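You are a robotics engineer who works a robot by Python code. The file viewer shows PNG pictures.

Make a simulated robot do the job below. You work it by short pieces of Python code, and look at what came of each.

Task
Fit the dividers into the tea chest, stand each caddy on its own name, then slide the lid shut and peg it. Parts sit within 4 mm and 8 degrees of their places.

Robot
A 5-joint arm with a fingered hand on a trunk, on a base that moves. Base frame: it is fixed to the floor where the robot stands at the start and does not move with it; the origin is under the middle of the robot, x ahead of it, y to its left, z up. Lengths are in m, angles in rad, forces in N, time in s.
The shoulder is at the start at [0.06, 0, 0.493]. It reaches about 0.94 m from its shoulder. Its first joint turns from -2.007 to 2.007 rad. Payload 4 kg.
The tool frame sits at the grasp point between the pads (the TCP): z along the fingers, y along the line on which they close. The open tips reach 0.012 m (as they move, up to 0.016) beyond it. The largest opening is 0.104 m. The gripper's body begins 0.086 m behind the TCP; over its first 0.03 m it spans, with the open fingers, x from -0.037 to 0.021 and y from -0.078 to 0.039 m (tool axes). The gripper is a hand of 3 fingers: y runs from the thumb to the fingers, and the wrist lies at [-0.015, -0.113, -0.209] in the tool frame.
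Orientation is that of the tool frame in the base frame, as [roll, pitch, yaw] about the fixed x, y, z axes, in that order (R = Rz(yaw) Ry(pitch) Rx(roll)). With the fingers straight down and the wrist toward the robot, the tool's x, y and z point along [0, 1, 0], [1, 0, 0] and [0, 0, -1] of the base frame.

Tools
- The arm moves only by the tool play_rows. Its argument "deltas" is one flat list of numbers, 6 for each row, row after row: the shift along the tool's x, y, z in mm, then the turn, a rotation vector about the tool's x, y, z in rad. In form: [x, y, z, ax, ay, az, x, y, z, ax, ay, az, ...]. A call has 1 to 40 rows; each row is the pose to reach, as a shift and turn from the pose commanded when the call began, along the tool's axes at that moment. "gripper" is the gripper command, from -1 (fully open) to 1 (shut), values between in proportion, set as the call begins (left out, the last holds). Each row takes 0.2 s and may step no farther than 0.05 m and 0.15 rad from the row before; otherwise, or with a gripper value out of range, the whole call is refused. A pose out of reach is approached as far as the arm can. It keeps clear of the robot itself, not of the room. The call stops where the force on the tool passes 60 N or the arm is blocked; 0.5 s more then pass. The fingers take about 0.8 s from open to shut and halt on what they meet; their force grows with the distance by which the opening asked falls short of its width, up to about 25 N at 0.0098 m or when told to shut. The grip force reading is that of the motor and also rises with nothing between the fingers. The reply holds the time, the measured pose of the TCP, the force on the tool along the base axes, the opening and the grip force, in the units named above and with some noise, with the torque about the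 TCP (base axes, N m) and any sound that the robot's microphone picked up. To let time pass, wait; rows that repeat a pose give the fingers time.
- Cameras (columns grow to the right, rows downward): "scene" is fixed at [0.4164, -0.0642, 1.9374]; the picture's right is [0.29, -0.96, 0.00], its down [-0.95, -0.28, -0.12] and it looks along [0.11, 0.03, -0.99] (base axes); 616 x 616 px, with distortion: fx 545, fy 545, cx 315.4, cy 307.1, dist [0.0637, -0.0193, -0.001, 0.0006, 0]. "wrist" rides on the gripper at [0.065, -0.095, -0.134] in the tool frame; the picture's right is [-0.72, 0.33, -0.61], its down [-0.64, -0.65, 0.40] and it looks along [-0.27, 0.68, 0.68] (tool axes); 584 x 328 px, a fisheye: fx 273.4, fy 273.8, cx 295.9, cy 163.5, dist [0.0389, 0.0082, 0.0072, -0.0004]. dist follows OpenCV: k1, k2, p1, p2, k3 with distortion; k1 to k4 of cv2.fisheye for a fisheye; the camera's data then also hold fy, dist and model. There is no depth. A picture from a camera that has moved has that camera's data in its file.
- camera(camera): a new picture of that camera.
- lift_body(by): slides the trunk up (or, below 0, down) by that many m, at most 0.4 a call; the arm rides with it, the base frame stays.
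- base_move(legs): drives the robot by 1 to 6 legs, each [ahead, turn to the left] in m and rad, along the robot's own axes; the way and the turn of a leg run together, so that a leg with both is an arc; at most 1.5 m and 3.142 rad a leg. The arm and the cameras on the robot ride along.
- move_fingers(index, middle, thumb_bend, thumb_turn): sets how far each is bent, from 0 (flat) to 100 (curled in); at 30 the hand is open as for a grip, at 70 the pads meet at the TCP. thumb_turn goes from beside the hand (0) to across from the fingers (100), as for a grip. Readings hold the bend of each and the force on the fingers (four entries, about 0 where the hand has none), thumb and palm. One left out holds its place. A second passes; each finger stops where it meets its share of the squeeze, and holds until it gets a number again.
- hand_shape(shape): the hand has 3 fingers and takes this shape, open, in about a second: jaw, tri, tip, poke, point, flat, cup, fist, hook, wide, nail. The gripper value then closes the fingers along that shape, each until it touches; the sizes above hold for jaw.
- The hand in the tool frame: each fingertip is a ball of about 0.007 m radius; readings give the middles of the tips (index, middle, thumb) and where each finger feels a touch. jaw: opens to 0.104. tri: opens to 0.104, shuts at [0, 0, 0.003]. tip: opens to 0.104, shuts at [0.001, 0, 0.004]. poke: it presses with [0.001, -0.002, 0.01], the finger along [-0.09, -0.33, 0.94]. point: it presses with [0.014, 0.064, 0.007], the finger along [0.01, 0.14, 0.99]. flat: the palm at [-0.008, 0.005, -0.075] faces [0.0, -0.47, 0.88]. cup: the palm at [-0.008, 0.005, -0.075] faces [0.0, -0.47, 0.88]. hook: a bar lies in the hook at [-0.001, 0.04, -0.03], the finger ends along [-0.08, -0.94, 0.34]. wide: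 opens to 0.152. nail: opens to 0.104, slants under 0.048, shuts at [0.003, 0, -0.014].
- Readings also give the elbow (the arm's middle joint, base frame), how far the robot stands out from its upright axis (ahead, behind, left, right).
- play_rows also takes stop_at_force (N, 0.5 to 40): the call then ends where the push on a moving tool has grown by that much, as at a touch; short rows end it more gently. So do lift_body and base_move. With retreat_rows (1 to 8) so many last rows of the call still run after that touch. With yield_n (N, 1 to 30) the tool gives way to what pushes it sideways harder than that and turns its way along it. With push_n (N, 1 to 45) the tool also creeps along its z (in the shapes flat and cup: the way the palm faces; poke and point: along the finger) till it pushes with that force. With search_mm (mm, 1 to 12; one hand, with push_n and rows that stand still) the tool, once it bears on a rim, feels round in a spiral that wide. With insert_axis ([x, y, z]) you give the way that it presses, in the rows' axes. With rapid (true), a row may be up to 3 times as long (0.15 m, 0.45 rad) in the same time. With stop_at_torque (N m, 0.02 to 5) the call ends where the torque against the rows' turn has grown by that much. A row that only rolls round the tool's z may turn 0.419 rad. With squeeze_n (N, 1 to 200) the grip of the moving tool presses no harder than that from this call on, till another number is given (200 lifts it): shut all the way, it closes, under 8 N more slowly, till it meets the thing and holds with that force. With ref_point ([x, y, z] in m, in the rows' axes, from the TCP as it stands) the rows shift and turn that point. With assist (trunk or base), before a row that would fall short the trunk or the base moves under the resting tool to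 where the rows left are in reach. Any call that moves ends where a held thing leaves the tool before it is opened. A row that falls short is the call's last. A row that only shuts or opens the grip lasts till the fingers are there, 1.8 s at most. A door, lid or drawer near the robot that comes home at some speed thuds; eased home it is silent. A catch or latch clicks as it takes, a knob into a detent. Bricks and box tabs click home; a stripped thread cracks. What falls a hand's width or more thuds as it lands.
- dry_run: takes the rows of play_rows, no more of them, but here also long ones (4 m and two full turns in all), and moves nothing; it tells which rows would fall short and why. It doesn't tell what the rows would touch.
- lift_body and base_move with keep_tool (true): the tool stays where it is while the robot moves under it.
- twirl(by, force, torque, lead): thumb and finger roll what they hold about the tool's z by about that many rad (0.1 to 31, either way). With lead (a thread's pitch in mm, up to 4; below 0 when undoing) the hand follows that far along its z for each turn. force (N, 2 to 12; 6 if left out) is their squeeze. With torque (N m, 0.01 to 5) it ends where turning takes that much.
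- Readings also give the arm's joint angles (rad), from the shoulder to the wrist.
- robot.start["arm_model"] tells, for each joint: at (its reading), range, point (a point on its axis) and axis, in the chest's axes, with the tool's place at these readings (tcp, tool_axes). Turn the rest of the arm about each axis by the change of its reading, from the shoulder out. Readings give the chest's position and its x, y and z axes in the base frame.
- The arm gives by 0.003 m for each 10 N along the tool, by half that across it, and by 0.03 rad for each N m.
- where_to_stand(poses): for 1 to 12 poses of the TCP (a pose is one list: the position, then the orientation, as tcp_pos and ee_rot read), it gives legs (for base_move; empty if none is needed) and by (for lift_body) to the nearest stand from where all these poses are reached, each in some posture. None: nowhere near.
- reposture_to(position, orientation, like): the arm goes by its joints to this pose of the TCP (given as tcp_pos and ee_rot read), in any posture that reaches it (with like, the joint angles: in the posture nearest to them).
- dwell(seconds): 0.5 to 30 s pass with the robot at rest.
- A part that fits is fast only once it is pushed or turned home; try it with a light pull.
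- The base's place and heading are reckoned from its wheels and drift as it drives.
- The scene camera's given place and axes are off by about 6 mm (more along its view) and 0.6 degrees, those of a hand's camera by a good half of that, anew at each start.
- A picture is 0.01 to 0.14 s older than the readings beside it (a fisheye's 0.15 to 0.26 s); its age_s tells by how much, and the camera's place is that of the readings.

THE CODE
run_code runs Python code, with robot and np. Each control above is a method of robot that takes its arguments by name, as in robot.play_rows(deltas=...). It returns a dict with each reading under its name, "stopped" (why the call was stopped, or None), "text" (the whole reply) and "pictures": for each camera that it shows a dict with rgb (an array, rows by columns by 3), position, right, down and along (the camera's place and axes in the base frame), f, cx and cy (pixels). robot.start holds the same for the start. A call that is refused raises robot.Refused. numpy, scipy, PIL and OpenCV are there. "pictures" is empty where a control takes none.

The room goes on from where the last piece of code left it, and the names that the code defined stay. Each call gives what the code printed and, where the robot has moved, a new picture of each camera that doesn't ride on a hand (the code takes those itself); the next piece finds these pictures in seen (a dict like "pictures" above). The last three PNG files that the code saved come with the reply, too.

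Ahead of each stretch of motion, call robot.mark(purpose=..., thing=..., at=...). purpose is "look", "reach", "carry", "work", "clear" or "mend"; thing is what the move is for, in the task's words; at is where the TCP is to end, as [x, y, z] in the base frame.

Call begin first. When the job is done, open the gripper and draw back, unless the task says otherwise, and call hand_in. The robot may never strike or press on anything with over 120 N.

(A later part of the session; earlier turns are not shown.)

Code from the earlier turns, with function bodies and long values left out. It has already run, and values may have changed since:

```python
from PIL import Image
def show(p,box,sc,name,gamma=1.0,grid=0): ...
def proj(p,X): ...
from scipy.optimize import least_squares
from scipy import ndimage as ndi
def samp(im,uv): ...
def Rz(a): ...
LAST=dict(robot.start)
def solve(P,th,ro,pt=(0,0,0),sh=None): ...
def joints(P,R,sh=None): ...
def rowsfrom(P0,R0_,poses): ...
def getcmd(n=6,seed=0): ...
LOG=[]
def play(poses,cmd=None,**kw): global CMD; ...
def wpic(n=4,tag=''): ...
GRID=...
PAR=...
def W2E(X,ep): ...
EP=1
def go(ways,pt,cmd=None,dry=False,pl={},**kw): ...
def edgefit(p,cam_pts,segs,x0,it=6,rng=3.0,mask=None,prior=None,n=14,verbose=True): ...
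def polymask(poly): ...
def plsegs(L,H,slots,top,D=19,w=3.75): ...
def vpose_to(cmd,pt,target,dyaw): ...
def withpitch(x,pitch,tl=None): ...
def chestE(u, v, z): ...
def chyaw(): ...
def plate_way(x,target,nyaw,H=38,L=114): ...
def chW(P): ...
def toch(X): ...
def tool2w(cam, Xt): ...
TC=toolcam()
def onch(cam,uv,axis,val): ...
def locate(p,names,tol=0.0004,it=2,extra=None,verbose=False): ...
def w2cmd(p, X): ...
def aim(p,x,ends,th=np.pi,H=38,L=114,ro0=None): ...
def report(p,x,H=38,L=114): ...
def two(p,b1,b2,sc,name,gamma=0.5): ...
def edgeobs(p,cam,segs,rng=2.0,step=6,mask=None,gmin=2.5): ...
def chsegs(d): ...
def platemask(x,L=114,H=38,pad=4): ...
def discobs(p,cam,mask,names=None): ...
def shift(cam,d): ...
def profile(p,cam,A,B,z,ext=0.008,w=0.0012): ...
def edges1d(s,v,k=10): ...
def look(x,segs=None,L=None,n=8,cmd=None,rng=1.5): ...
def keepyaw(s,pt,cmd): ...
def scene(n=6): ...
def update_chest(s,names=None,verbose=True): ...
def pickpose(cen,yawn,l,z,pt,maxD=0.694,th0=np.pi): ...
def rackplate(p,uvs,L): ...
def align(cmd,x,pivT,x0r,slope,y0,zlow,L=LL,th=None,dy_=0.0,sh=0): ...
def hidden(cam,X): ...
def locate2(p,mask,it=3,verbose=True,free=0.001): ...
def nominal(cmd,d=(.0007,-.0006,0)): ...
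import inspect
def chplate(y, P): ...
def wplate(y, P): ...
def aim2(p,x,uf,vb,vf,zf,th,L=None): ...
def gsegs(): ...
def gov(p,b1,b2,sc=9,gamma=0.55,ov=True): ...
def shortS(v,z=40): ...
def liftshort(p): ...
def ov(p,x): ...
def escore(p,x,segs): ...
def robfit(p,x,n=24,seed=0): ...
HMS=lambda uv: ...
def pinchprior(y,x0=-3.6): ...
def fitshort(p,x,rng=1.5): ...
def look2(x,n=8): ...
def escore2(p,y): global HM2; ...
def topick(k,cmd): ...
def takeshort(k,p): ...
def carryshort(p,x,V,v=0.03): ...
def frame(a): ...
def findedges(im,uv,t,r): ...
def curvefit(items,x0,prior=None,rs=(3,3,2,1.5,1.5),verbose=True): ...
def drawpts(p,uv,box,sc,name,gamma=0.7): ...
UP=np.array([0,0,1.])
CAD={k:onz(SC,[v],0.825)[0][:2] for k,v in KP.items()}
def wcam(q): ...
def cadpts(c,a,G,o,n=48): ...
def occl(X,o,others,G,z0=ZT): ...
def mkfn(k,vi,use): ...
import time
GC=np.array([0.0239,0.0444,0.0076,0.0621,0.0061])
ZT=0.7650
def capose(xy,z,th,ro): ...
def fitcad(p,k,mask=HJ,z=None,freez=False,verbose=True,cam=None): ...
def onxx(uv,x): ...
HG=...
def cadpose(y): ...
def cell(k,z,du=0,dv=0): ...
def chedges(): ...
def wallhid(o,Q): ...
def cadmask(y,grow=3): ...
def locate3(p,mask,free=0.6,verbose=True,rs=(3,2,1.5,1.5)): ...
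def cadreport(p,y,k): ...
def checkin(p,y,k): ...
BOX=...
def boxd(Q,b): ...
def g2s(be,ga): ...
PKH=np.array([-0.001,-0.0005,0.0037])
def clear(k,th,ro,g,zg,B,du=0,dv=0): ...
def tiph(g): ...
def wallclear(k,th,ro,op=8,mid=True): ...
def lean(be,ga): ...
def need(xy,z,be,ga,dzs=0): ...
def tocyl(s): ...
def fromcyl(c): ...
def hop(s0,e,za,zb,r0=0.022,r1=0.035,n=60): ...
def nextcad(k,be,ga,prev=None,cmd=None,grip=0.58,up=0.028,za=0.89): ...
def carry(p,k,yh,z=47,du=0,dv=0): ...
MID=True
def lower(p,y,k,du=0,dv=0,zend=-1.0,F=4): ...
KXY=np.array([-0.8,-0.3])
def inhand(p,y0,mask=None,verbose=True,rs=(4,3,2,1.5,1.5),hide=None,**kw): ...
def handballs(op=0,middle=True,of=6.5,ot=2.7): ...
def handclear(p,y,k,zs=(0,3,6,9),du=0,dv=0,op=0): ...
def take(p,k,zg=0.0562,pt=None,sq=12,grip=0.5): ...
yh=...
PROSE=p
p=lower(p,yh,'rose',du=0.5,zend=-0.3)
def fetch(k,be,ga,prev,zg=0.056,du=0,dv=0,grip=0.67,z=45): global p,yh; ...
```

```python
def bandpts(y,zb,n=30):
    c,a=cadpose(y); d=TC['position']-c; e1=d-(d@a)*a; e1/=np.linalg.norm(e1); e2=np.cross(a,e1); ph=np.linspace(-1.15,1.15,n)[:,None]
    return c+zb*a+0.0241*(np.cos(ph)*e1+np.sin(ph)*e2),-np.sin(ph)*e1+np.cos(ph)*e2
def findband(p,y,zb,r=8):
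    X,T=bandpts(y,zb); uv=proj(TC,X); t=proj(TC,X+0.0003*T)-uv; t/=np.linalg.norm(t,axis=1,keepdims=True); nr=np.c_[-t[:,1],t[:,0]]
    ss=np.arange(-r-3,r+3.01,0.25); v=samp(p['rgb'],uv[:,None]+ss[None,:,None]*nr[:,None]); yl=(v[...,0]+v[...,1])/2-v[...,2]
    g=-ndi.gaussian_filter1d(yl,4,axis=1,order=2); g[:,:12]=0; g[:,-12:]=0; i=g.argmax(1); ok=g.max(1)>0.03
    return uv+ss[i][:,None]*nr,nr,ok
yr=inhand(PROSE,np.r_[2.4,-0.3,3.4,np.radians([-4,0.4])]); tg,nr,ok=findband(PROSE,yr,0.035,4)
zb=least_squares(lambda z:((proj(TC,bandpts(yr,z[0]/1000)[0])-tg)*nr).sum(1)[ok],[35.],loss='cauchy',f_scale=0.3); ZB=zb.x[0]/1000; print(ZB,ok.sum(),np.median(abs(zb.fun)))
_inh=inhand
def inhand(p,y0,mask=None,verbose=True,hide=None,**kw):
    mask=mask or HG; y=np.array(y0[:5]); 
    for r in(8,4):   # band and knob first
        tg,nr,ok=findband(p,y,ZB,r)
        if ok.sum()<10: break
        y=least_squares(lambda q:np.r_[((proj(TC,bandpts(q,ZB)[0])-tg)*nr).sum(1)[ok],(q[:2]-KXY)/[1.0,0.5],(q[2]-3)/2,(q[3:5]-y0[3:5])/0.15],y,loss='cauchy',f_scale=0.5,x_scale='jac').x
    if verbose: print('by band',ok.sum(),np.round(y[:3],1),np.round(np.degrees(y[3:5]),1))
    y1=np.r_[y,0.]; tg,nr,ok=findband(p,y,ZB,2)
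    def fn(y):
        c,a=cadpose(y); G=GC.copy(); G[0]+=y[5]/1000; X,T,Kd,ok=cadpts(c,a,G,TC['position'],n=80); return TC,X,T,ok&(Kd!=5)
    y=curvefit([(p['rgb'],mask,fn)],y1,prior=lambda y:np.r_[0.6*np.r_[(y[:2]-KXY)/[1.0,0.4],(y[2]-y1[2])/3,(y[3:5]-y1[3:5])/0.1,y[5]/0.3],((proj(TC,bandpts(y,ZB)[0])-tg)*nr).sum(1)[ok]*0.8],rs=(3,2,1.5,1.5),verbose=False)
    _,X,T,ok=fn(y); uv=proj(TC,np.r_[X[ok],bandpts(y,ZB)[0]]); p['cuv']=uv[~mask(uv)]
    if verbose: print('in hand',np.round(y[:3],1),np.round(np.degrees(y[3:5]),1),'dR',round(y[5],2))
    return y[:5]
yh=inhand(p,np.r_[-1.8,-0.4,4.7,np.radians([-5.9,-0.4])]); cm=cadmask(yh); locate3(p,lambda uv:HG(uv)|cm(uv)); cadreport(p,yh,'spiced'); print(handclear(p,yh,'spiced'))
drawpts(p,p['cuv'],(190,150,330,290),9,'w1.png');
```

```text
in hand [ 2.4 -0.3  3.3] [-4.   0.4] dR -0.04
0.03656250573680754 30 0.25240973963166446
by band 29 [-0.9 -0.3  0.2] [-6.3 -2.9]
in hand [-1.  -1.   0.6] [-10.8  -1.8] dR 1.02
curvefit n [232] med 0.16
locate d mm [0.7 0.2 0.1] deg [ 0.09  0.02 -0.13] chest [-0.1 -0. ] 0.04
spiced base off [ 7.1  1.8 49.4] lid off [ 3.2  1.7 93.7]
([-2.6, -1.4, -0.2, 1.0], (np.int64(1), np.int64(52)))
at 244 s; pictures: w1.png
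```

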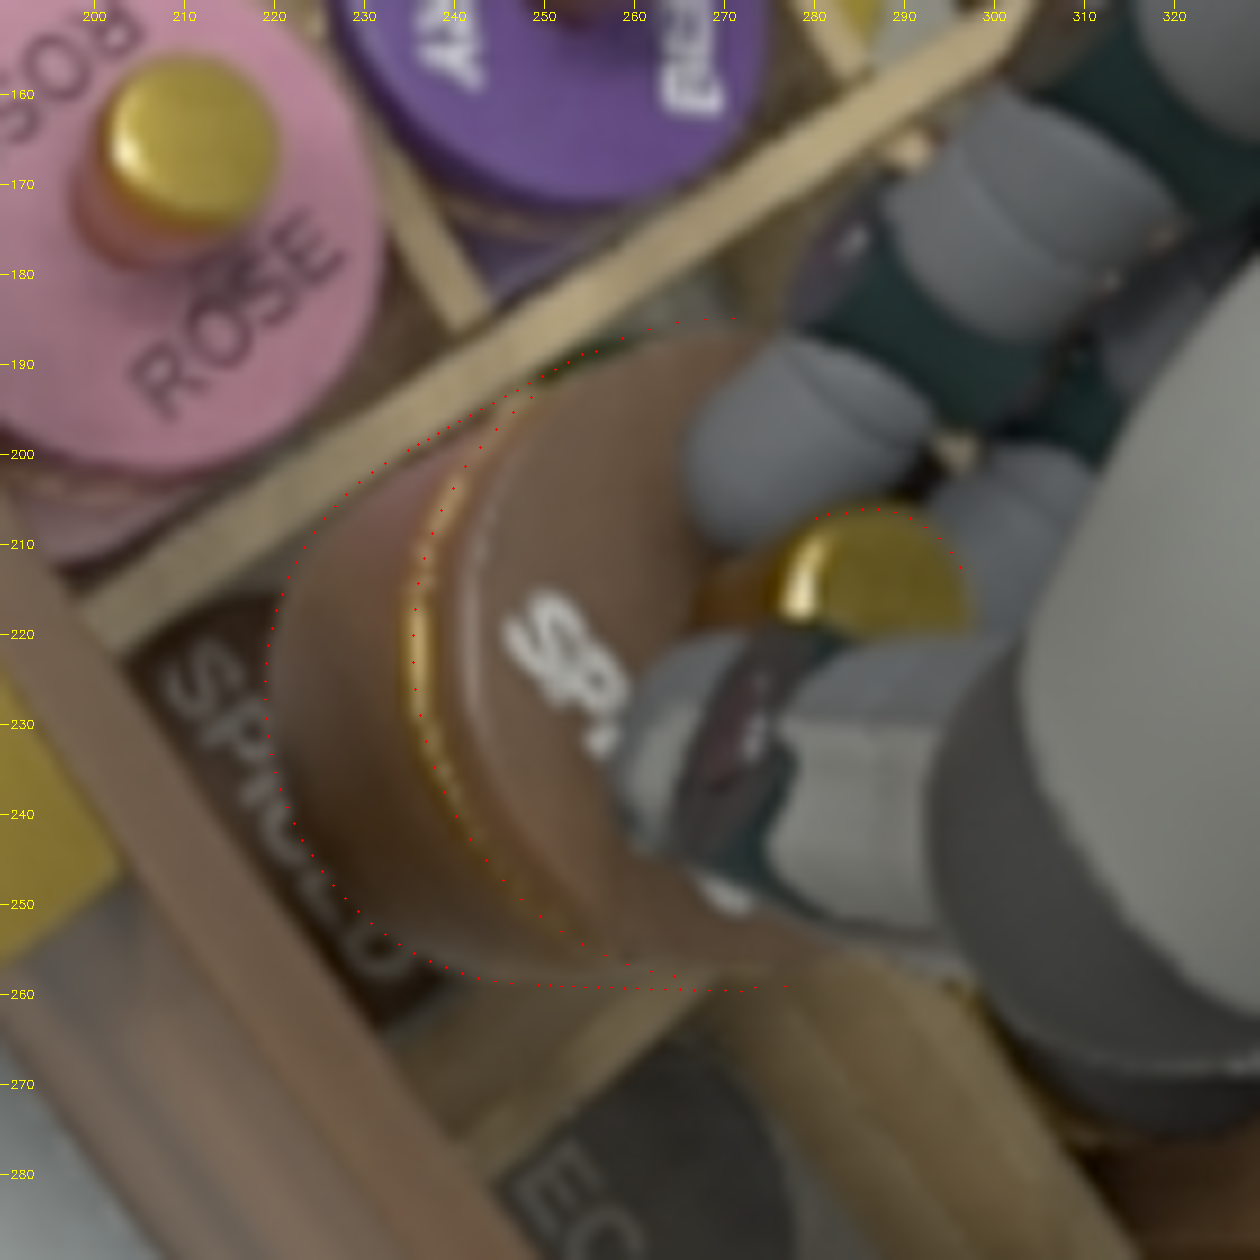

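```python
src=inspect.getsource(inhand).replace('y[5]/0.3','y[5]/0.03'); exec(src)
yh=inhand(p,yh); cadreport(p,yh,'spiced')
drawpts(p,p['cuv'],(190,150,330,290),7,'w2.png')
def upright(p,y,f=1.0):
    c,a=cadpose(y); g0=p['true'][1].T@-UP; g=g0+(-a-g0)*f; g/=np.linalg.norm(g)
    g=g+(p['cmd'][1].T@-UP-g0); g/=np.linalg.norm(g)
    be=-np.arcsin(g[0]); ga=-np.arctan2(g[1],g[2]); th,ro,_=g2s(be,ga); return th,ro,np.degrees([be,ga])
def handclear(p,y,k,zs=(0,3,6,9),du=0,dv=0,op=0,thro=None):
    j=joints(*p['cmd']); th,ro=thro or (j['th'],j['ro']); c,a=cadpose(y); B=handballs(op,MID); out=[]
    for z in zs:
        P,R,_=solve(cell(k,z,du,dv),th,ro,c+a*0.02); Q=toch(P+[0,0,0.02]+B[:,:3]/1000@R.T)
        D=np.array([boxd(Q,b)-B[:,3] for b in BOX]); out.append(round(float(D.min()),1))
    return out,[int(i) for i in np.unravel_index(D.argmin(),D.shape)]
def lower(p,y,k,du=0,dv=0,zend=-0.3,F=4,f=0.0):
    c,a=cadpose(y); th,ro,bg=upright(p,y,f); uv=np.array(GRID[k])*57.
    R=p['true'][1]@p['cmd'][1].T@solve(cell(k,40),th,ro,c)[1]; ax=(R@a)@Rz(PAR['CH'][3]); ln=ax[:2]*20
    d=np.array([du,dv]); e0=np.clip(-ln+d,-0.9,0.9); e1=np.clip(-ln+d,-2,2); print('lean',np.round(bg,1),'tilt left',np.round(np.degrees(ax[:2]),1),handclear(p,y,k,du=du,dv=dv,thro=(th,ro)))
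    W=[np.r_[w2cmd(p,chW([q]))[0],th,ro] for q in (np.r_[uv+e0,43.5],np.r_[uv+e0,37],np.r_[uv+e1,zend+GC[0]*1000*np.linalg.norm(ax[:2])])]
    r=go(W,c,cmd=p['cmd'],pl=dict(v=0.0062,w=0.05,blend=0.0015,hold=0,ease=0.75),stop_at_force=F); print(LOG[-1].get('touch'))
    if r is None: return p
    q=wpic(4); q['cmd']=getcmd()[:2] if LAST['stopped'] else CMD
    cm=cadmask(y); locate3(q,lambda uv:HG(uv)|cm(uv)); q['q']=cadreport(q,y,k); show(q,(130,100,400,328),4,'w1.png',0.7,10); return q
th,ro,bg=upright(p,yh,0.9); print(bg,handclear(p,yh,'spiced',du=0.8,thro=(th,ro)))
```

```text
by band 29 [-0.9 -0.3  0.4] [-6.9 -3.2]
in hand [-0.8 -1.8 -1.2] [-9.7 -0.5] dR 0.0
spiced base off [ 5.1  2.4 51.2] lid off [ 2.3  1.8 95.5]
[ 0.3894 -9.3278] ([1.8, 2.9, 4.1, 5.2], [1, 52])
at 244 s; pictures: w2.png
```

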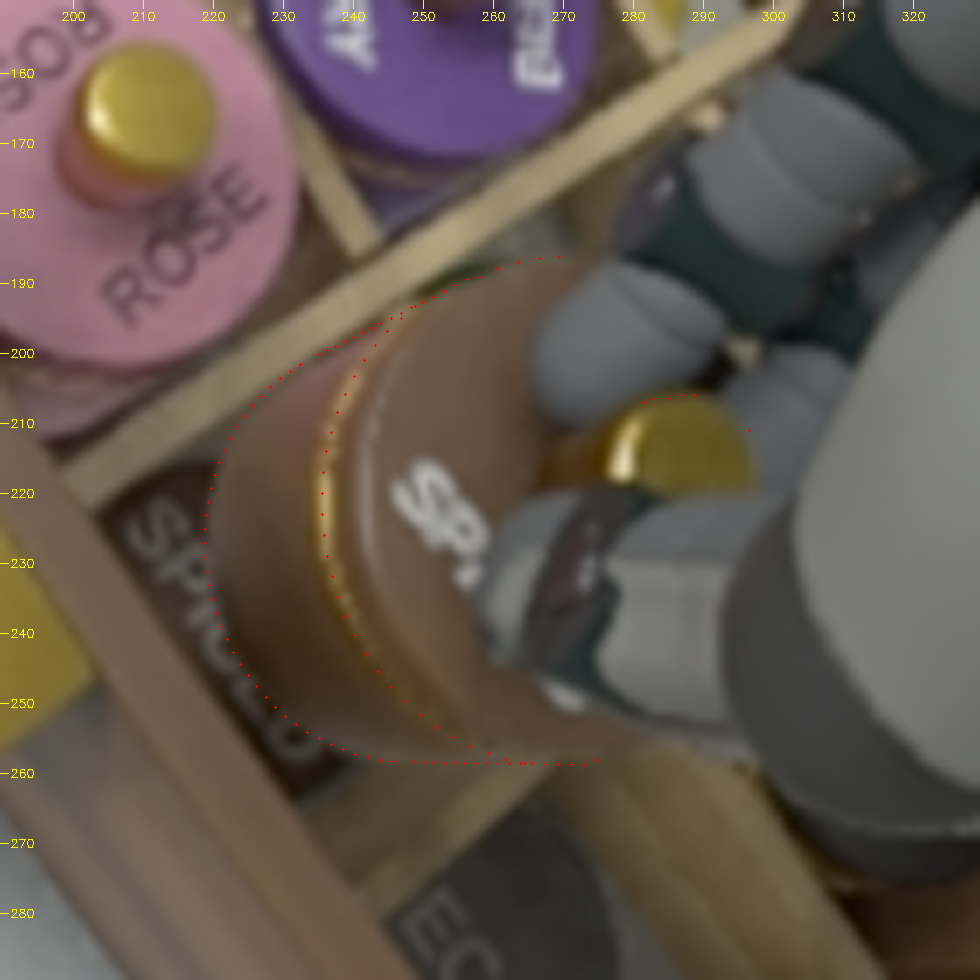

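```python
def knobxy():
    T=[r_['touch'] for r_ in LOG[-2:] if r_.get('touch') and all(t is not None for t in r_['touch'])]
    if not T: return KXY.copy()
    T=np.array(T[-1])*1000; s=least_squares(lambda c:np.r_[np.linalg.norm(T[:,:2]-c[:2],axis=1)-c[2],(c[2]-7.5)*0.5],[-1,0,7.5]).x; return s[:2]
def inhand(p,y0,mask=None,verbose=True,ky=None,**kw):
    mask=mask or HG; kx,ky_=knobxy(); ky=0.5*ky_ if ky is None else ky
    full=lambda q:np.r_[q[0],ky,q[1:4]]; q0=np.r_[kx,3.3,y0[3:5]]; q=q0.copy()
    for r in(8,4):
        tg,nr,ok=findband(p,full(q),ZB,r)
        if ok.sum()<10: break
        q=least_squares(lambda q:np.r_[((proj(TC,bandpts(full(q),ZB)[0])-tg)*nr).sum(1)[ok]*0.5,(q-q0)/[0.7,1.0,0.15,0.15]],q,loss='soft_l1',f_scale=1.0,x_scale='jac').x
    if verbose: print('touch centre',round(kx,1),round(ky_,1),'by band',ok.sum(),np.round(q[:2],1),np.round(np.degrees(q[2:]),1))
    q1=np.r_[q,0.]; tg,nr,ok=findband(p,full(q),ZB,2)
    def fn(q):
        c,a=cadpose(full(q)); G=GC.copy(); G[0]+=q[4]/1000; X,T,Kd,ok=cadpts(c,a,G,TC['position'],n=80); return TC,X,T,ok&(Kd!=5)
    q=curvefit([(p['rgb'],mask,fn)],q1,prior=lambda q:np.r_[0.6*(q-q1)/[1.0,2,0.1,0.1,0.15],((proj(TC,bandpts(full(q),ZB)[0])-tg)*nr).sum(1)[ok]*0.8],rs=(3,2,1.5,1.5),verbose=False)
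    y=full(q); _,X,T,ok=fn(q); uv=proj(TC,np.r_[X[ok],bandpts(y,ZB)[0]]); p['cuv']=uv[~mask(uv)]
    if verbose: print('in hand',np.round(y[:3],1),np.round(np.degrees(y[3:5]),1),'dR',round(q[4],2))
    return y
yh=inhand(p,yh); cadreport(p,yh,'spiced')
drawpts(p,p['cuv'],(190,150,330,290),7,'w2.png')
th,ro,bg=upright(p,yh,0.9); print(bg,handclear(p,yh,'spiced',du=0.8,thro=(th,ro)))
```

```text
touch centre -1.5 0.6 by band 29 [-1.7  2.7] [-7.5 -2.9]
in hand [-1.9  0.3  2.6] [-9.3 -0.9] dR 0.42
spiced base off [ 6.9  1.6 47.2] lid off [ 4.2  1.3 91.5]
[ 0.7058 -8.9832] ([1.5, 2.6, 3.8, 4.9], [1, 51])
at 244 s; pictures: w2.png
```

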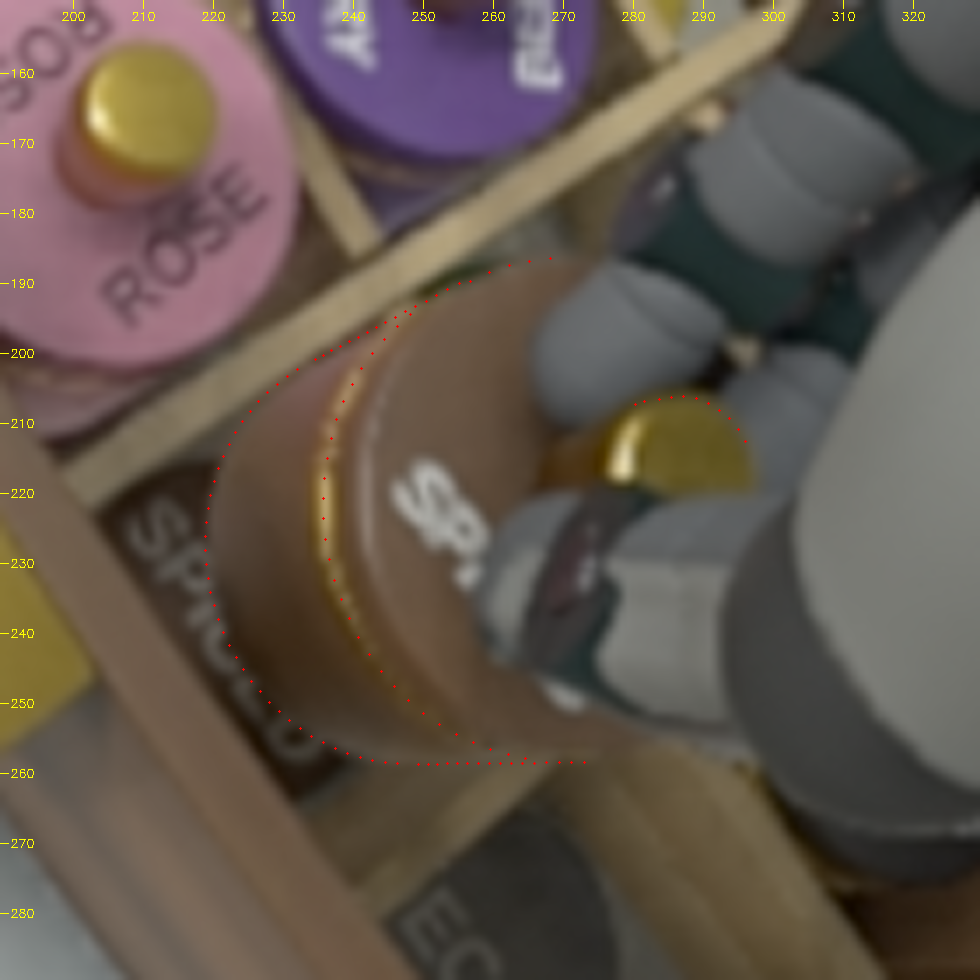

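```python
p=lower(p,yh,'spiced',du=0.8,zend=0.5,f=0.9)
```

```text
lean [ 0.7 -9. ] tilt left [-0.3 -0. ] ([1.5, 2.6, 3.8, 4.9], [1, 51])
stop: stopped in row 10: the force on the tool changed by as much as was asked; the commanded pose now lies on the row's line, as far along as the tool got | t 247.0 tcp [0.5444, 0.1805, 0.8298] [-2.982, -0.012, 1.981] F [-0.3, -0.2, 0.6] T [0.01, 0.01, 0.01] w 0.0072 gf 12.0
   bend [70.0, 68.0, 67.0, 100.0] ff [10.4, 5.6, 0.0, 0.1, 11.4, 0.0] tips [[0.0058, 0.0092, 0.0028], [-0.0111, 0.0102, 0.0031], [-0.0004, -0.0123, 0.0028]] q [-0.431, 0.279, 0.0, 2.416, 0.0, -0.04, 0.026] chest [0.1321, 0.0008, 1.0408]
    {'touch': [[0.0048, 0.007, 0.0047], [-0.0088, 0.0058, 0.0021], [-0.0002, -0.0064, 0.0029]], "joints allow a turn about the tool's z of": [0.0, 0.0], 'stopped in row 10': "the force on the tool changed by as much as was asked; the commanded pose now lies on the row's line, as far along as the tool got"}
[[0.0048, 0.007, 0.0047], [-0.0088, 0.0058, 0.0021], [-0.0002, -0.0064, 0.0029]]
curvefit n [177] med 0.16
locate d mm [0.7 0.1 0.1] deg [ 0.07 -0.07  0.05] chest [-0.1 -0. ] -0.02
spiced base off [ 1.4 -0.   2.6] lid off [ 1.1 -0.  47. ]
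at 247 s; pictures: scene, w1.png
```

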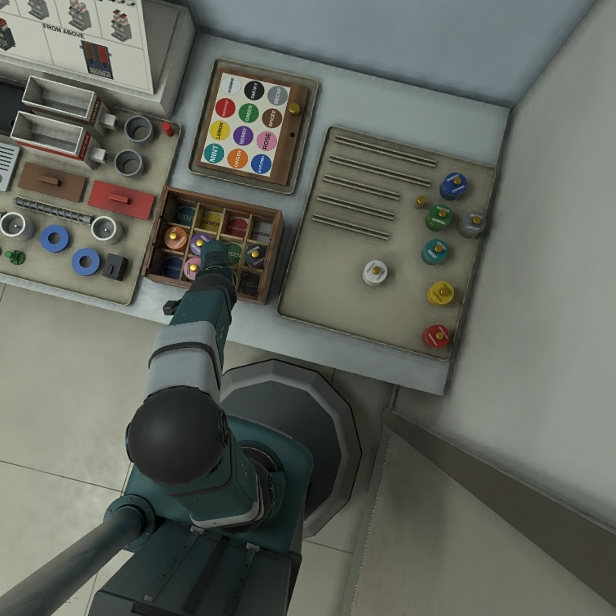

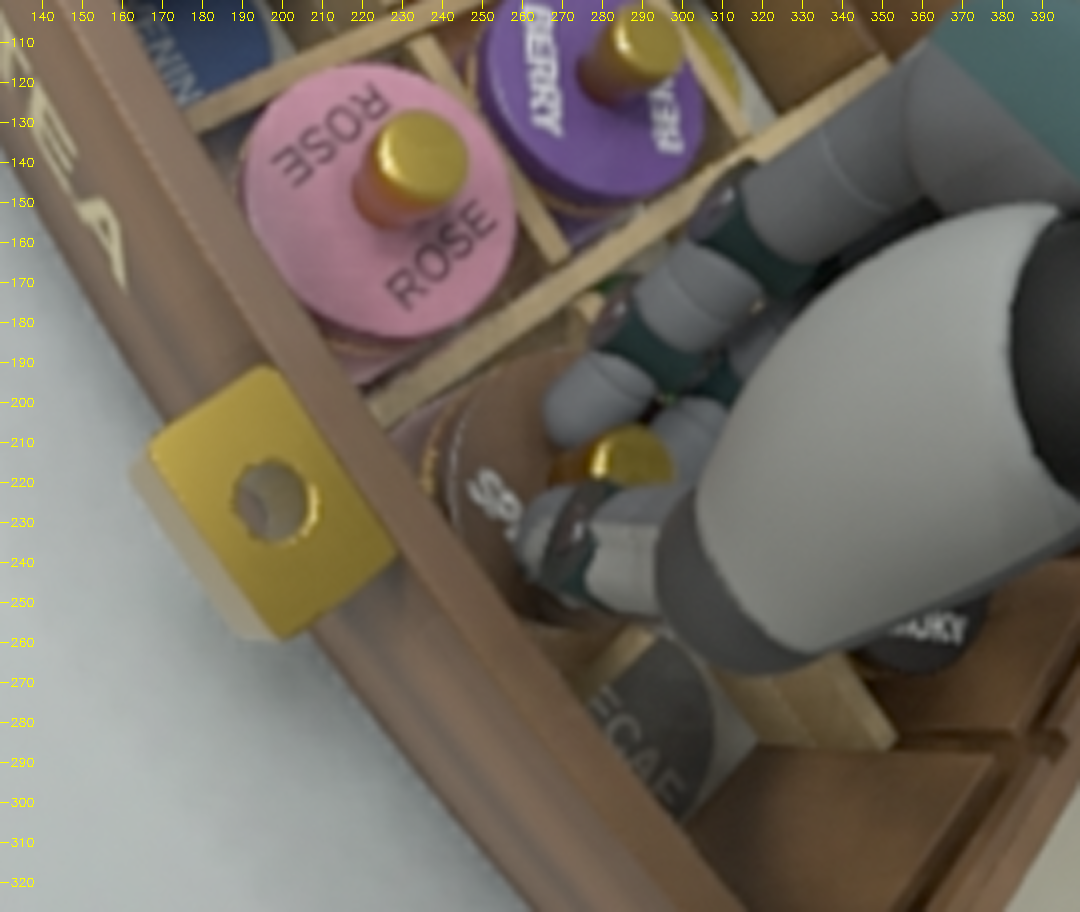

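```python
print(wallclear('evening',*lean(8,-6)[:2]))
CO=np.array([-0.001,-0.0005,0])
fetch('evening',8,-6,'spiced',zg=0.0578,du=2,dv=-5,z=46)
```

```text
21.322970659509252
stop: None | t 248.3 tcp [0.5443, 0.1805, 0.8302] [-2.982, -0.012, 1.981] F [-1.0, -0.3, 3.7] T [0.01, 0.0, 0.04] w 0.0169 gf 0.0
   bend [66.0, 65.0, 64.0, 100.0] ff [2.4, 0.0, 0.1, 0.0, 0.0, 0.0] tips [[0.0055, 0.015, 0.0035], [-0.0109, 0.0138, 0.0041], [-0.0008, -0.0158, 0.0029]] q [-0.431, 0.278, 0.0, 2.416, 0.0, -0.04, 0.026] chest [0.132, 0.0008, 1.0408]
    {'mean force': [-0.43, 0.07, 1.5], 'touch': [[0.008, 0.0138, 0.0114], None, None], "joints allow a turn about the tool's z of": [0.0, 0.0]}
stop: None | t 252.9 tcp [0.8746, -0.2351, 0.8524] [-3.034, -0.139, 0.979] F [0.5, 0.5, 1.0] T [0.02, 0.04, -0.02] w 0.0163 gf 0.1
   bend [64.0, 63.0, 63.0, 100.0] ff [0.1, 0.1, 0.0, 0.0, 0.0, 0.1] tips [[0.0061, 0.0148, 0.0041], [-0.0106, 0.0143, 0.0041], [-0.0003, -0.0155, 0.0028]] q [0.365, 0.944, 0.0, 1.141, 0.0, 0.503, 0.265] chest [0.1322, 0.0008, 1.0408]
    {'mean force': [-0.03, 0.25, -0.19], "joints allow a turn about the tool's z of": [0.0, 0.0]}
curvefit n [66] med 0.18
evening [ 875.6 -235.7  765. ] vs plan [-1.1 -0.5  0. ]
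stop: None | t 253.8 tcp [0.8773, -0.2345, 0.8265] [-3.034, -0.139, 0.979] F [-1.2, 0.1, -0.3] T [-0.02, 0.02, -0.01] w 0.0258 gf 0.0
   bend [60.0, 60.0, 60.0, 100.0] ff [0.0, 0.0, 0.0, 0.0, 0.0, 0.0] tips [[0.0054, 0.0205, 0.0035], [-0.0112, 0.02, 0.0039], [-0.0002, -0.021, 0.0031]] q [0.365, 0.988, 0.0, 1.138, 0.0, 0.461, 0.265] chest [0.1323, 0.0007, 1.0408]
    {"joints allow a turn about the tool's z of": [0.0, 0.0]}
stop: None | t 255.3 tcp [0.8771, -0.2345, 0.8265] [-3.036, -0.139, 0.979] F [-0.8, 0.5, 0.6] T [0.06, -0.01, 0.03] w 0.0078 gf 8.7
   bend [69.0, 69.0, 66.0, 100.0] ff [6.5, 5.1, 0.0, 0.1, 11.2, 0.0] tips [[0.0062, 0.0103, 0.0035], [-0.0109, 0.0094, 0.0044], [-0.0002, -0.0131, 0.0031]] q [0.365, 0.988, 0.0, 1.14, 0.0, 0.461, 0.265] chest [0.1323, 0.0007, 1.0408]
    {'mean force': [-0.08, 0.26, 0.5], 'touch': [[0.0032, 0.0064, 0.0041], [-0.0072, 0.0055, 0.0034], [-0.0008, -0.0079, 0.0028]], "joints allow a turn about the tool's z of": [0.0, 0.0]}
touch centre -1.5 0.0 by band 30 [-1.2  4.4] [ 2.2 -5.4]
in hand [-1.2  0.   6.2] [-1.1 -8.1] dR 0.01
upright would be [-5.9 -8. ]
stop: None | t 261.1 tcp [0.5436, 0.2902, 0.8748] [-3.034, -0.139, 1.977] F [0.0, -0.4, -1.6] T [0.01, -0.03, 0.02] w 0.0076 gf 12.0
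   bend [70.0, 69.0, 66.0, 100.0] ff [6.9, 5.0, 0.0, 0.0, 10.0, 0.0] tips [[0.0061, 0.008, 0.0045], [-0.0109, 0.0094, 0.0044], [0.0021, -0.0125, 0.0032]] q [-0.637, 0.257, 0.0, 2.274, 0.0, 0.058, 0.269] chest [0.1322, 0.0009, 1.0408]
    {'mean force': [0.04, -0.18, -1.17], 'touch': [[0.0041, 0.0061, 0.0038], [-0.0081, 0.0046, 0.0048], [0.0006, -0.0076, 0.0033]], "joints allow a turn about the tool's z of": [0.0, 0.0]}
touch centre -1.4 0.2 by band 30 [-1.1  4.9] [ 3.1 -6.1]
in hand [-1.5  0.1  6.3] [ 1.6 -7.2] dR 0.91
curvefit n [126] med 0.12
locate d mm [ 0.5  0.3 -0.7] deg [ 0.03  0.35 -0.18] chest [-0.1 -0. ] 0.05
evening base off [-0.2 -4.5 45.5] lid off [ 5.7 -3.2 89.5]
hand clearance at the seat ([1.8, 2.1, 2.5, 2.8], [4, 9])
at 261 s; pictures: scene, w0.png, w2.png, w1.png
```

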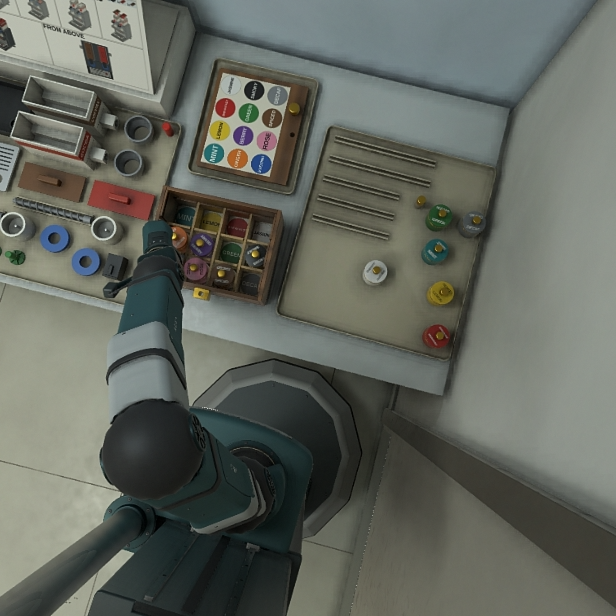

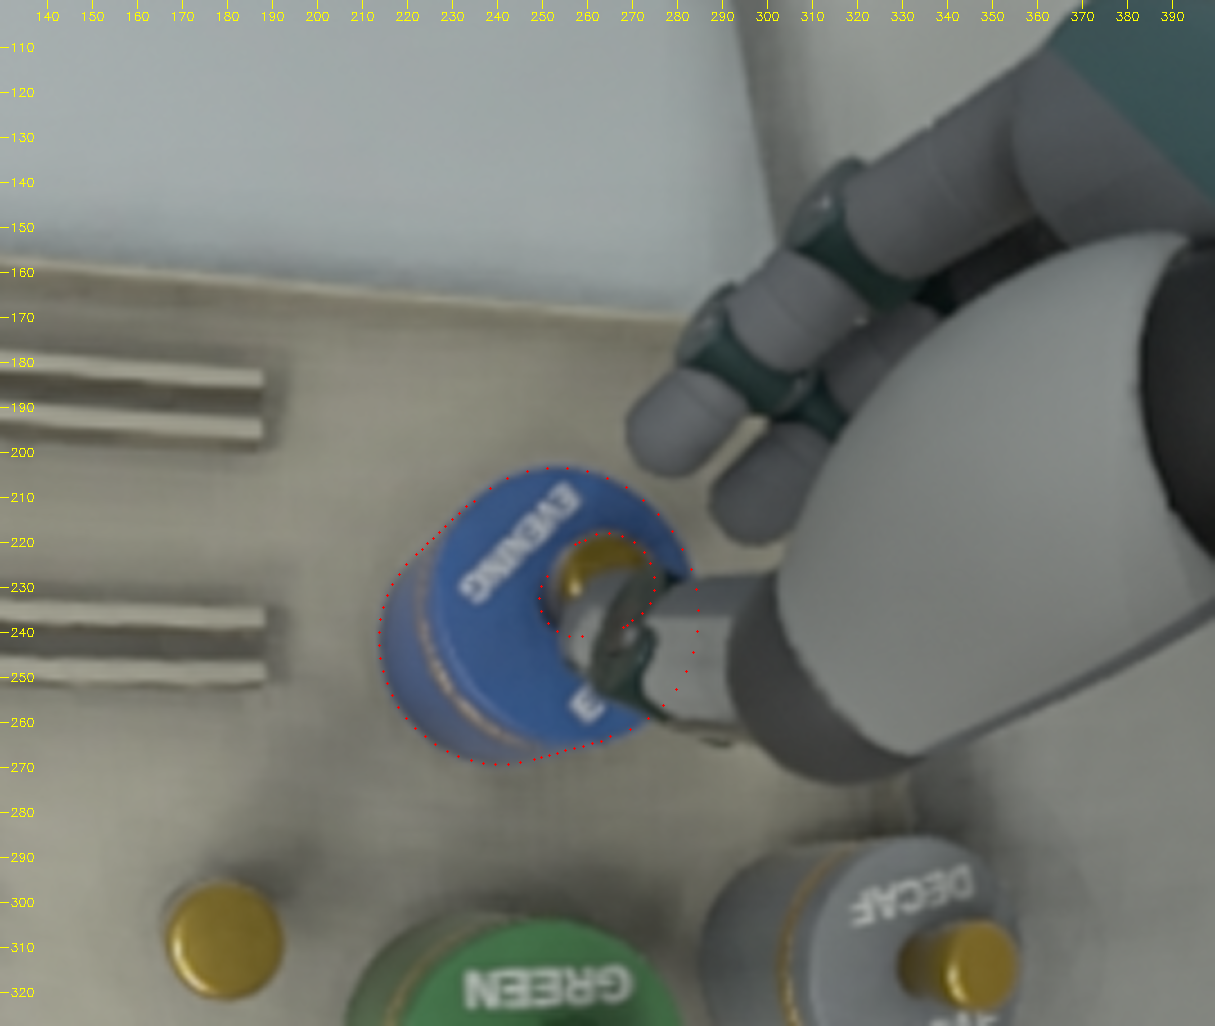

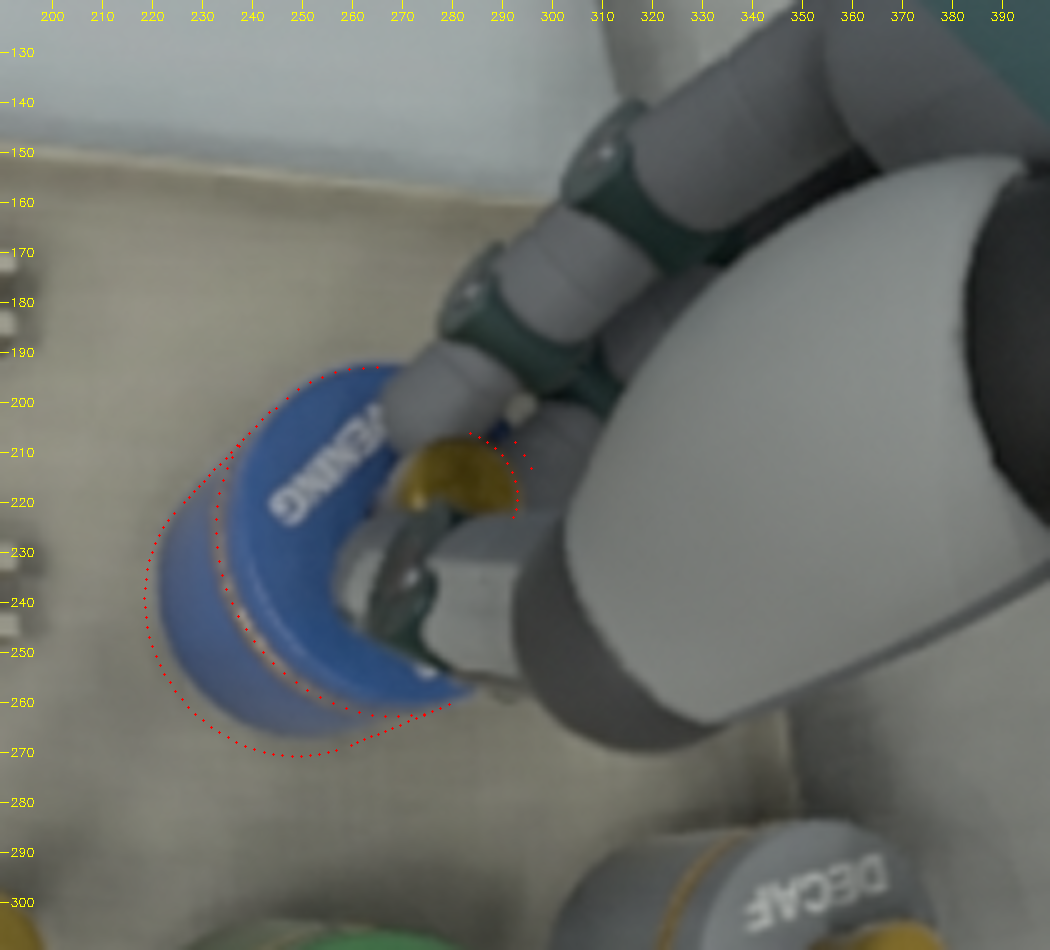

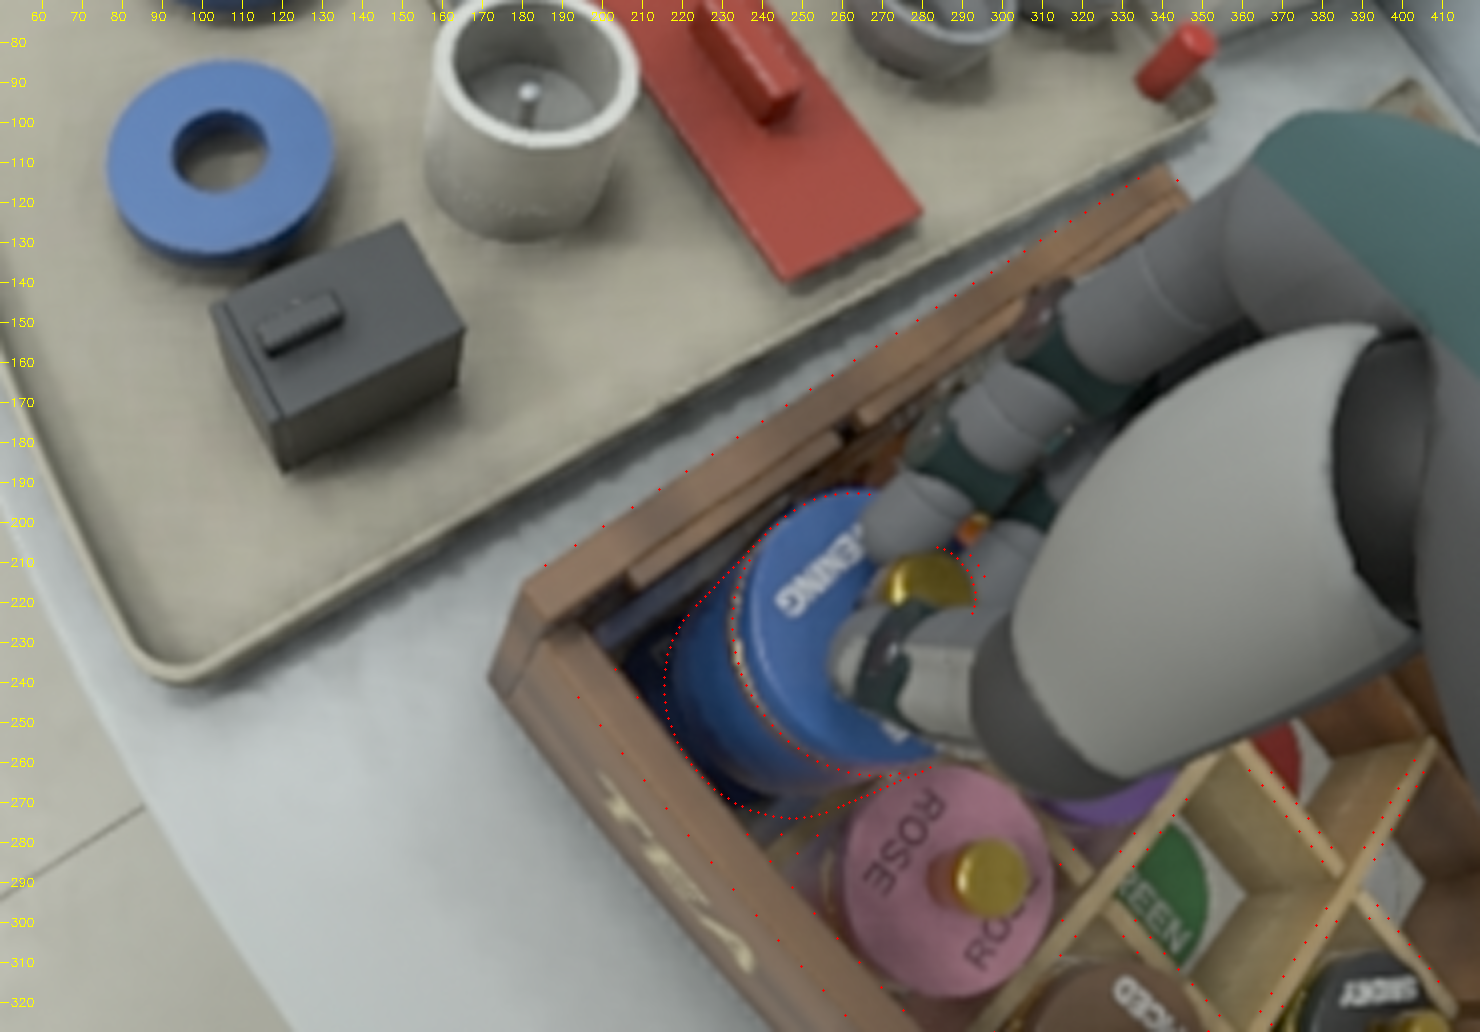

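```python
def inhand(p,y0,mask=None,verbose=True,ky=None,**kw):
    mask=mask or HG; kx,ky_=knobxy(); ky=0.5*ky_ if ky is None else ky; im=p['rgb']
    full=lambda q:np.r_[q[0],ky,q[1:4]]
    def fn(q):
        c,a=cadpose(full(q)); G=GC.copy(); G[0]+=q[4]/1000; X,T,Kd,ok=cadpts(c,a,G,TC['position'],n=64); return TC,X,T,ok&(Kd!=5)
    def score(q):
        _,X,T,ok=fn(q); uv=proj(TC,X); t=proj(TC,X+0.0003*T)-uv; t/=np.linalg.norm(t,axis=1,keepdims=True); nr=np.c_[-t[:,1],t[:,0]]; ok=ok&~mask(uv)
        g=np.linalg.norm(samp(im,uv+0.8*nr)-samp(im,uv-0.8*nr),axis=1)
        X,T=bandpts(full(q),ZB); uv=proj(TC,X); t=proj(TC,X+0.0003*T)-uv; t/=np.linalg.norm(t,axis=1,keepdims=True); nr=np.c_[-t[:,1],t[:,0]]
        yl=lambda u:samp(im,u)@np.array([.5,.5,-1]); b=yl(uv)-(yl(uv+2.5*nr)+yl(uv-2.5*nr))/2
        return np.minimum(g[ok],14).sum()+np.clip(b,0,14).sum()*0.7
    # coarse grid, then refine the best few
    G=[(score(q),q) for q in (np.r_[x_,z_,y0[3]+np.radians(a_),y0[4]+np.radians(b_),0] for x_ in(kx-1,kx+0.7) for z_ in(2,3.5,5,6.5) for a_ in np.arange(-6,6.1,1.5) for b_ in np.arange(-6,6.1,1.5))]
    G.sort(key=lambda a:-a[0]); C=[]
    for s_,q1 in G[:6]:
        tg,nr,ok=findband(p,full(q1),ZB,2.5)
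        q=curvefit([(im,mask,fn)],q1,prior=lambda q:np.r_[0.6*(q-np.r_[kx,q1[1:]])/[1.0,2,0.1,0.1,0.12],((proj(TC,bandpts(full(q),ZB)[0])-tg)*nr).sum(1)[ok]*0.5],rs=(2,1.5,1.5),verbose=False); C.append((score(q),q))
    C.sort(key=lambda a:-a[0]); q=C[0][1]
    y=full(q); _,X,T,ok=fn(q); uv=proj(TC,np.r_[X[ok],bandpts(y,ZB)[0]]); p['cuv']=uv[~mask(uv)]
    if verbose: print('touch centre',round(kx,1),round(ky_,1),'in hand',np.round(y[:3],1),np.round(np.degrees(y[3:5]),1),'dR',round(q[4],2),[int(c[0]) for c in C])
    return y
t0=time.time(); yh=inhand(p,np.r_[0,0,0,np.radians([-5.9,-8])]); print(time.time()-t0); cadreport(p,yh,'evening')
drawpts(p,p['cuv'],(190,150,330,290),7,'w2.png')
th,ro,bg=upright(p,yh,0.9); print(bg,handclear(p,yh,'evening',du=0.5,dv=-0.8,thro=(th,ro)),handclear(p,yh,'evening',du=0.5,dv=-0.8))
```

```text
touch centre -1.4 0.2 in hand [-1.2  0.1  6.2] [-2.3 -6.8] dR 0.06 [1165, 1165, 1164, 1164, 1151, 1150]
1.0753445625305176
evening base off [ 3.  -2.7 45.2] lid off [ 6.2 -2.7 89.5]
[ 6.725 -2.403] ([2.0, 3.2, 3.6, 3.9], [4, 9]) ([3.9, 4.3, 4.6, 4.9], [4, 9])
at 261 s; pictures: w2.png
```

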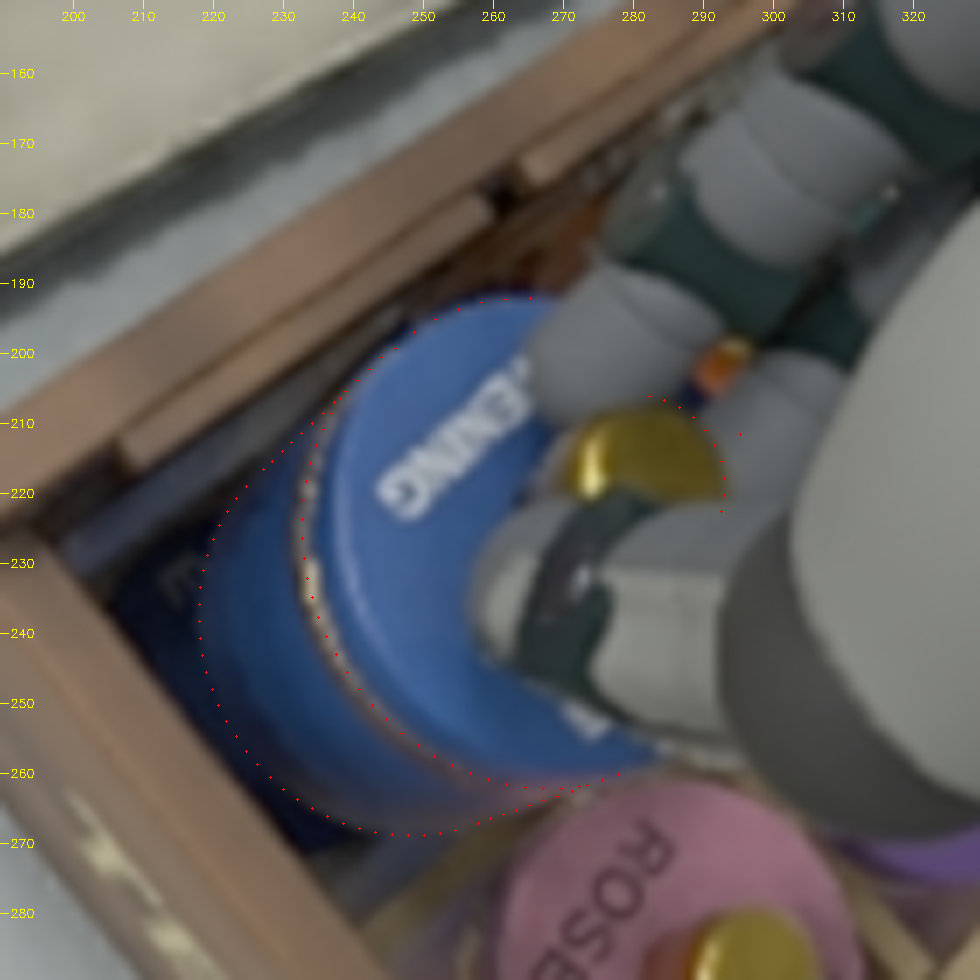

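```python
cm=cadmask(yh); locate3(p,lambda uv:HG(uv)|cm(uv))
p=lower(p,yh,'evening',du=0.5,dv=-0.6,zend=0.7,f=0.5)
```

```text
curvefit n [130] med 0.12
locate d mm [ 0.3  0.2 -0.7] deg [ 0.03  0.32 -0.13] chest [-0. -0.] 0.04
lean [ 7.3 -4. ] tilt left [2.1 0.1] ([3.1, 3.4, 3.8, 4.1], [4, 9])
stop: None | t 263.5 tcp [0.5378, 0.292, 0.8336] [-3.069, -0.127, 2.026] F [-0.3, -0.1, 0.1] T [0.03, 0.01, 0.0] w 0.0077 gf 11.4
   bend [70.0, 69.0, 66.0, 100.0] ff [6.9, 5.1, 0.1, 0.0, 10.1, 0.0] tips [[0.0068, 0.0093, 0.0035], [-0.0109, 0.0094, 0.0044], [0.0021, -0.0125, 0.0032]] q [-0.649, 0.356, 0.0, 2.318, 0.0, -0.119, 0.232] chest [0.1321, 0.0008, 1.0409]
    {'touch': [[0.0037, 0.0058, 0.0044], [-0.0077, 0.0047, 0.0048], [-0.0002, -0.0076, 0.0032]], "joints allow a turn about the tool's z of": [0.0, 0.0]}
[[0.0037, 0.0058, 0.0044], [-0.0077, 0.0047, 0.0048], [-0.0002, -0.0076, 0.0032]]
curvefit n [90] med 0.1
locate d mm [-0.2 -0.5  0.5] deg [-0.    0.03 -0.19] chest [0.  0.1] 0.03
evening base off [-0.3 -1.4  2.7] lid off [ 1.1 -1.3 47.1]
at 264 s; pictures: scene, w1.png
```

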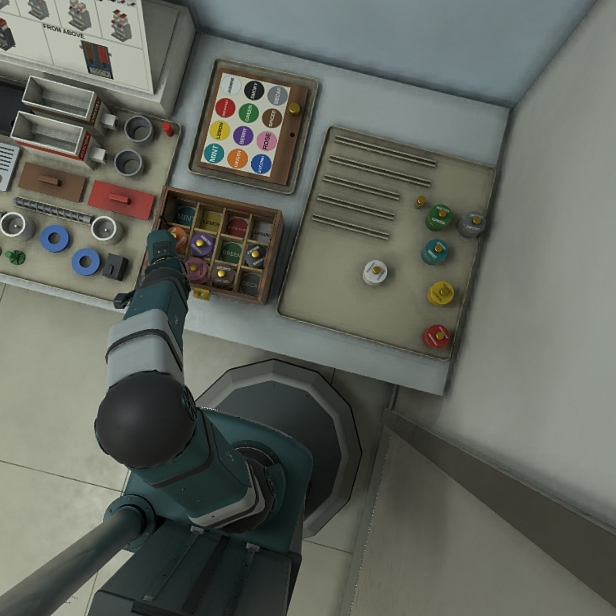

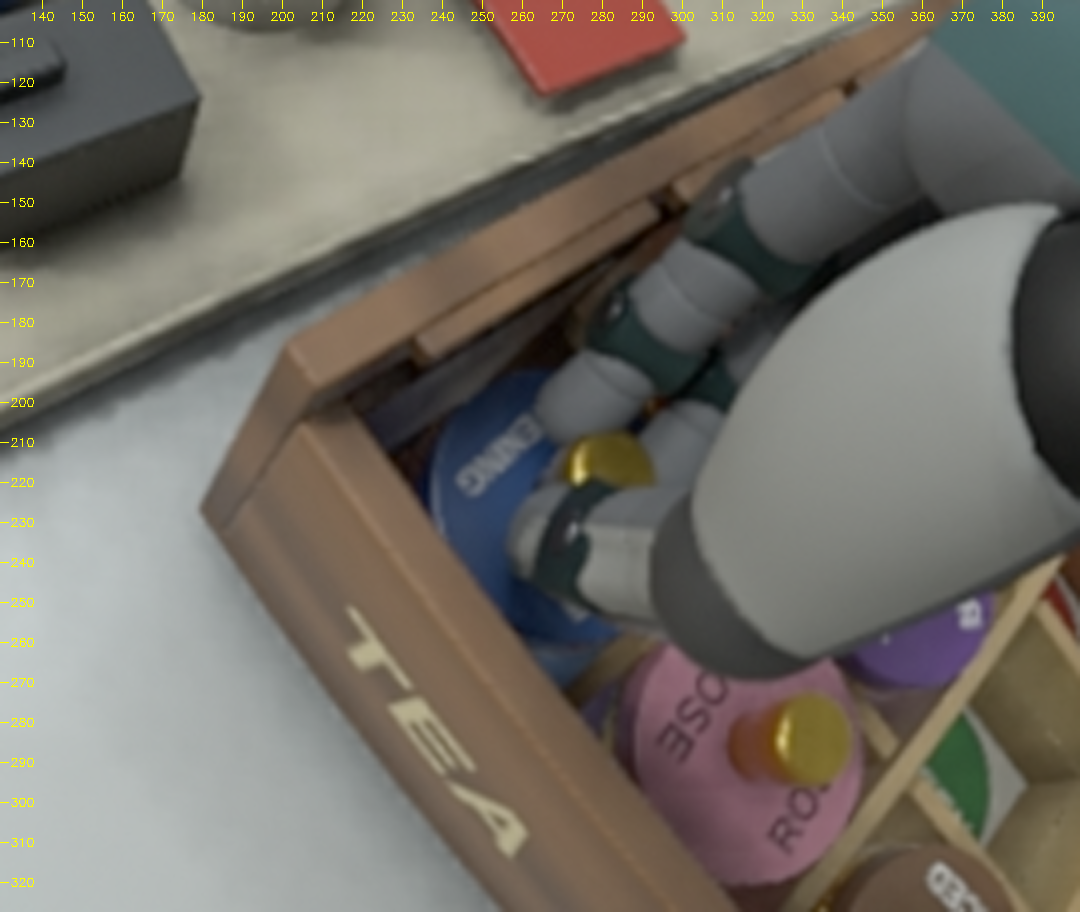

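```python
B=handballs(0,True)
for o in [(-10,-4),(-12,-6),(-13,-8),(-15,-6)]:
    th,ro,g=lean(*o); P,R,_=solve(cell('decaf',56),th,ro,PKH); P2,R2,_=solve(cell('decaf',100),th,ro,PKH)
    print(o,'wall',round(wallclear('decaf',th,ro,op=4),1),'cell',clear('decaf',th,ro,g,55,B,du=0.8,dv=0.5),'D',round(joints(P,R)['D'],4),round(joints(P2,R2)['D'],4),np.round(tiph(g),1),robot.dry_run(deltas=rowsfrom(*p['cmd'],[(P,R)]))['text'][:60])
```

```text
(-10, -4) wall 5.8 cell (np.float64(1.0141292393297405), (np.int64(1), np.int64(54))) D 0.2762 0.2804 [-2.3  0.9  1.4] every row is in reach
fingertips at the last pose, as now be
(-12, -6) wall 11.0 cell (np.float64(1.984052591672425), (np.int64(1), np.int64(54))) D 0.2812 0.2857 [-2.9  0.9  1.8] every row is in reach
fingertips at the last pose, as now be
(-13, -8) wall 12.3 cell (np.float64(2.9603945091329518), (np.int64(1), np.int64(54))) D 0.2869 0.2916 [-3.3  0.8  2.2] every row is in reach
fingertips at the last pose, as now be
(-15, -6) wall 12.9 cell (np.float64(2.0046029049158403), (np.int64(1), np.int64(54))) D 0.2767 0.2809 [-3.2  1.5  1.7] every row is in reach
fingertips at the last pose, as now be
at 264 s; pictures: scene
```

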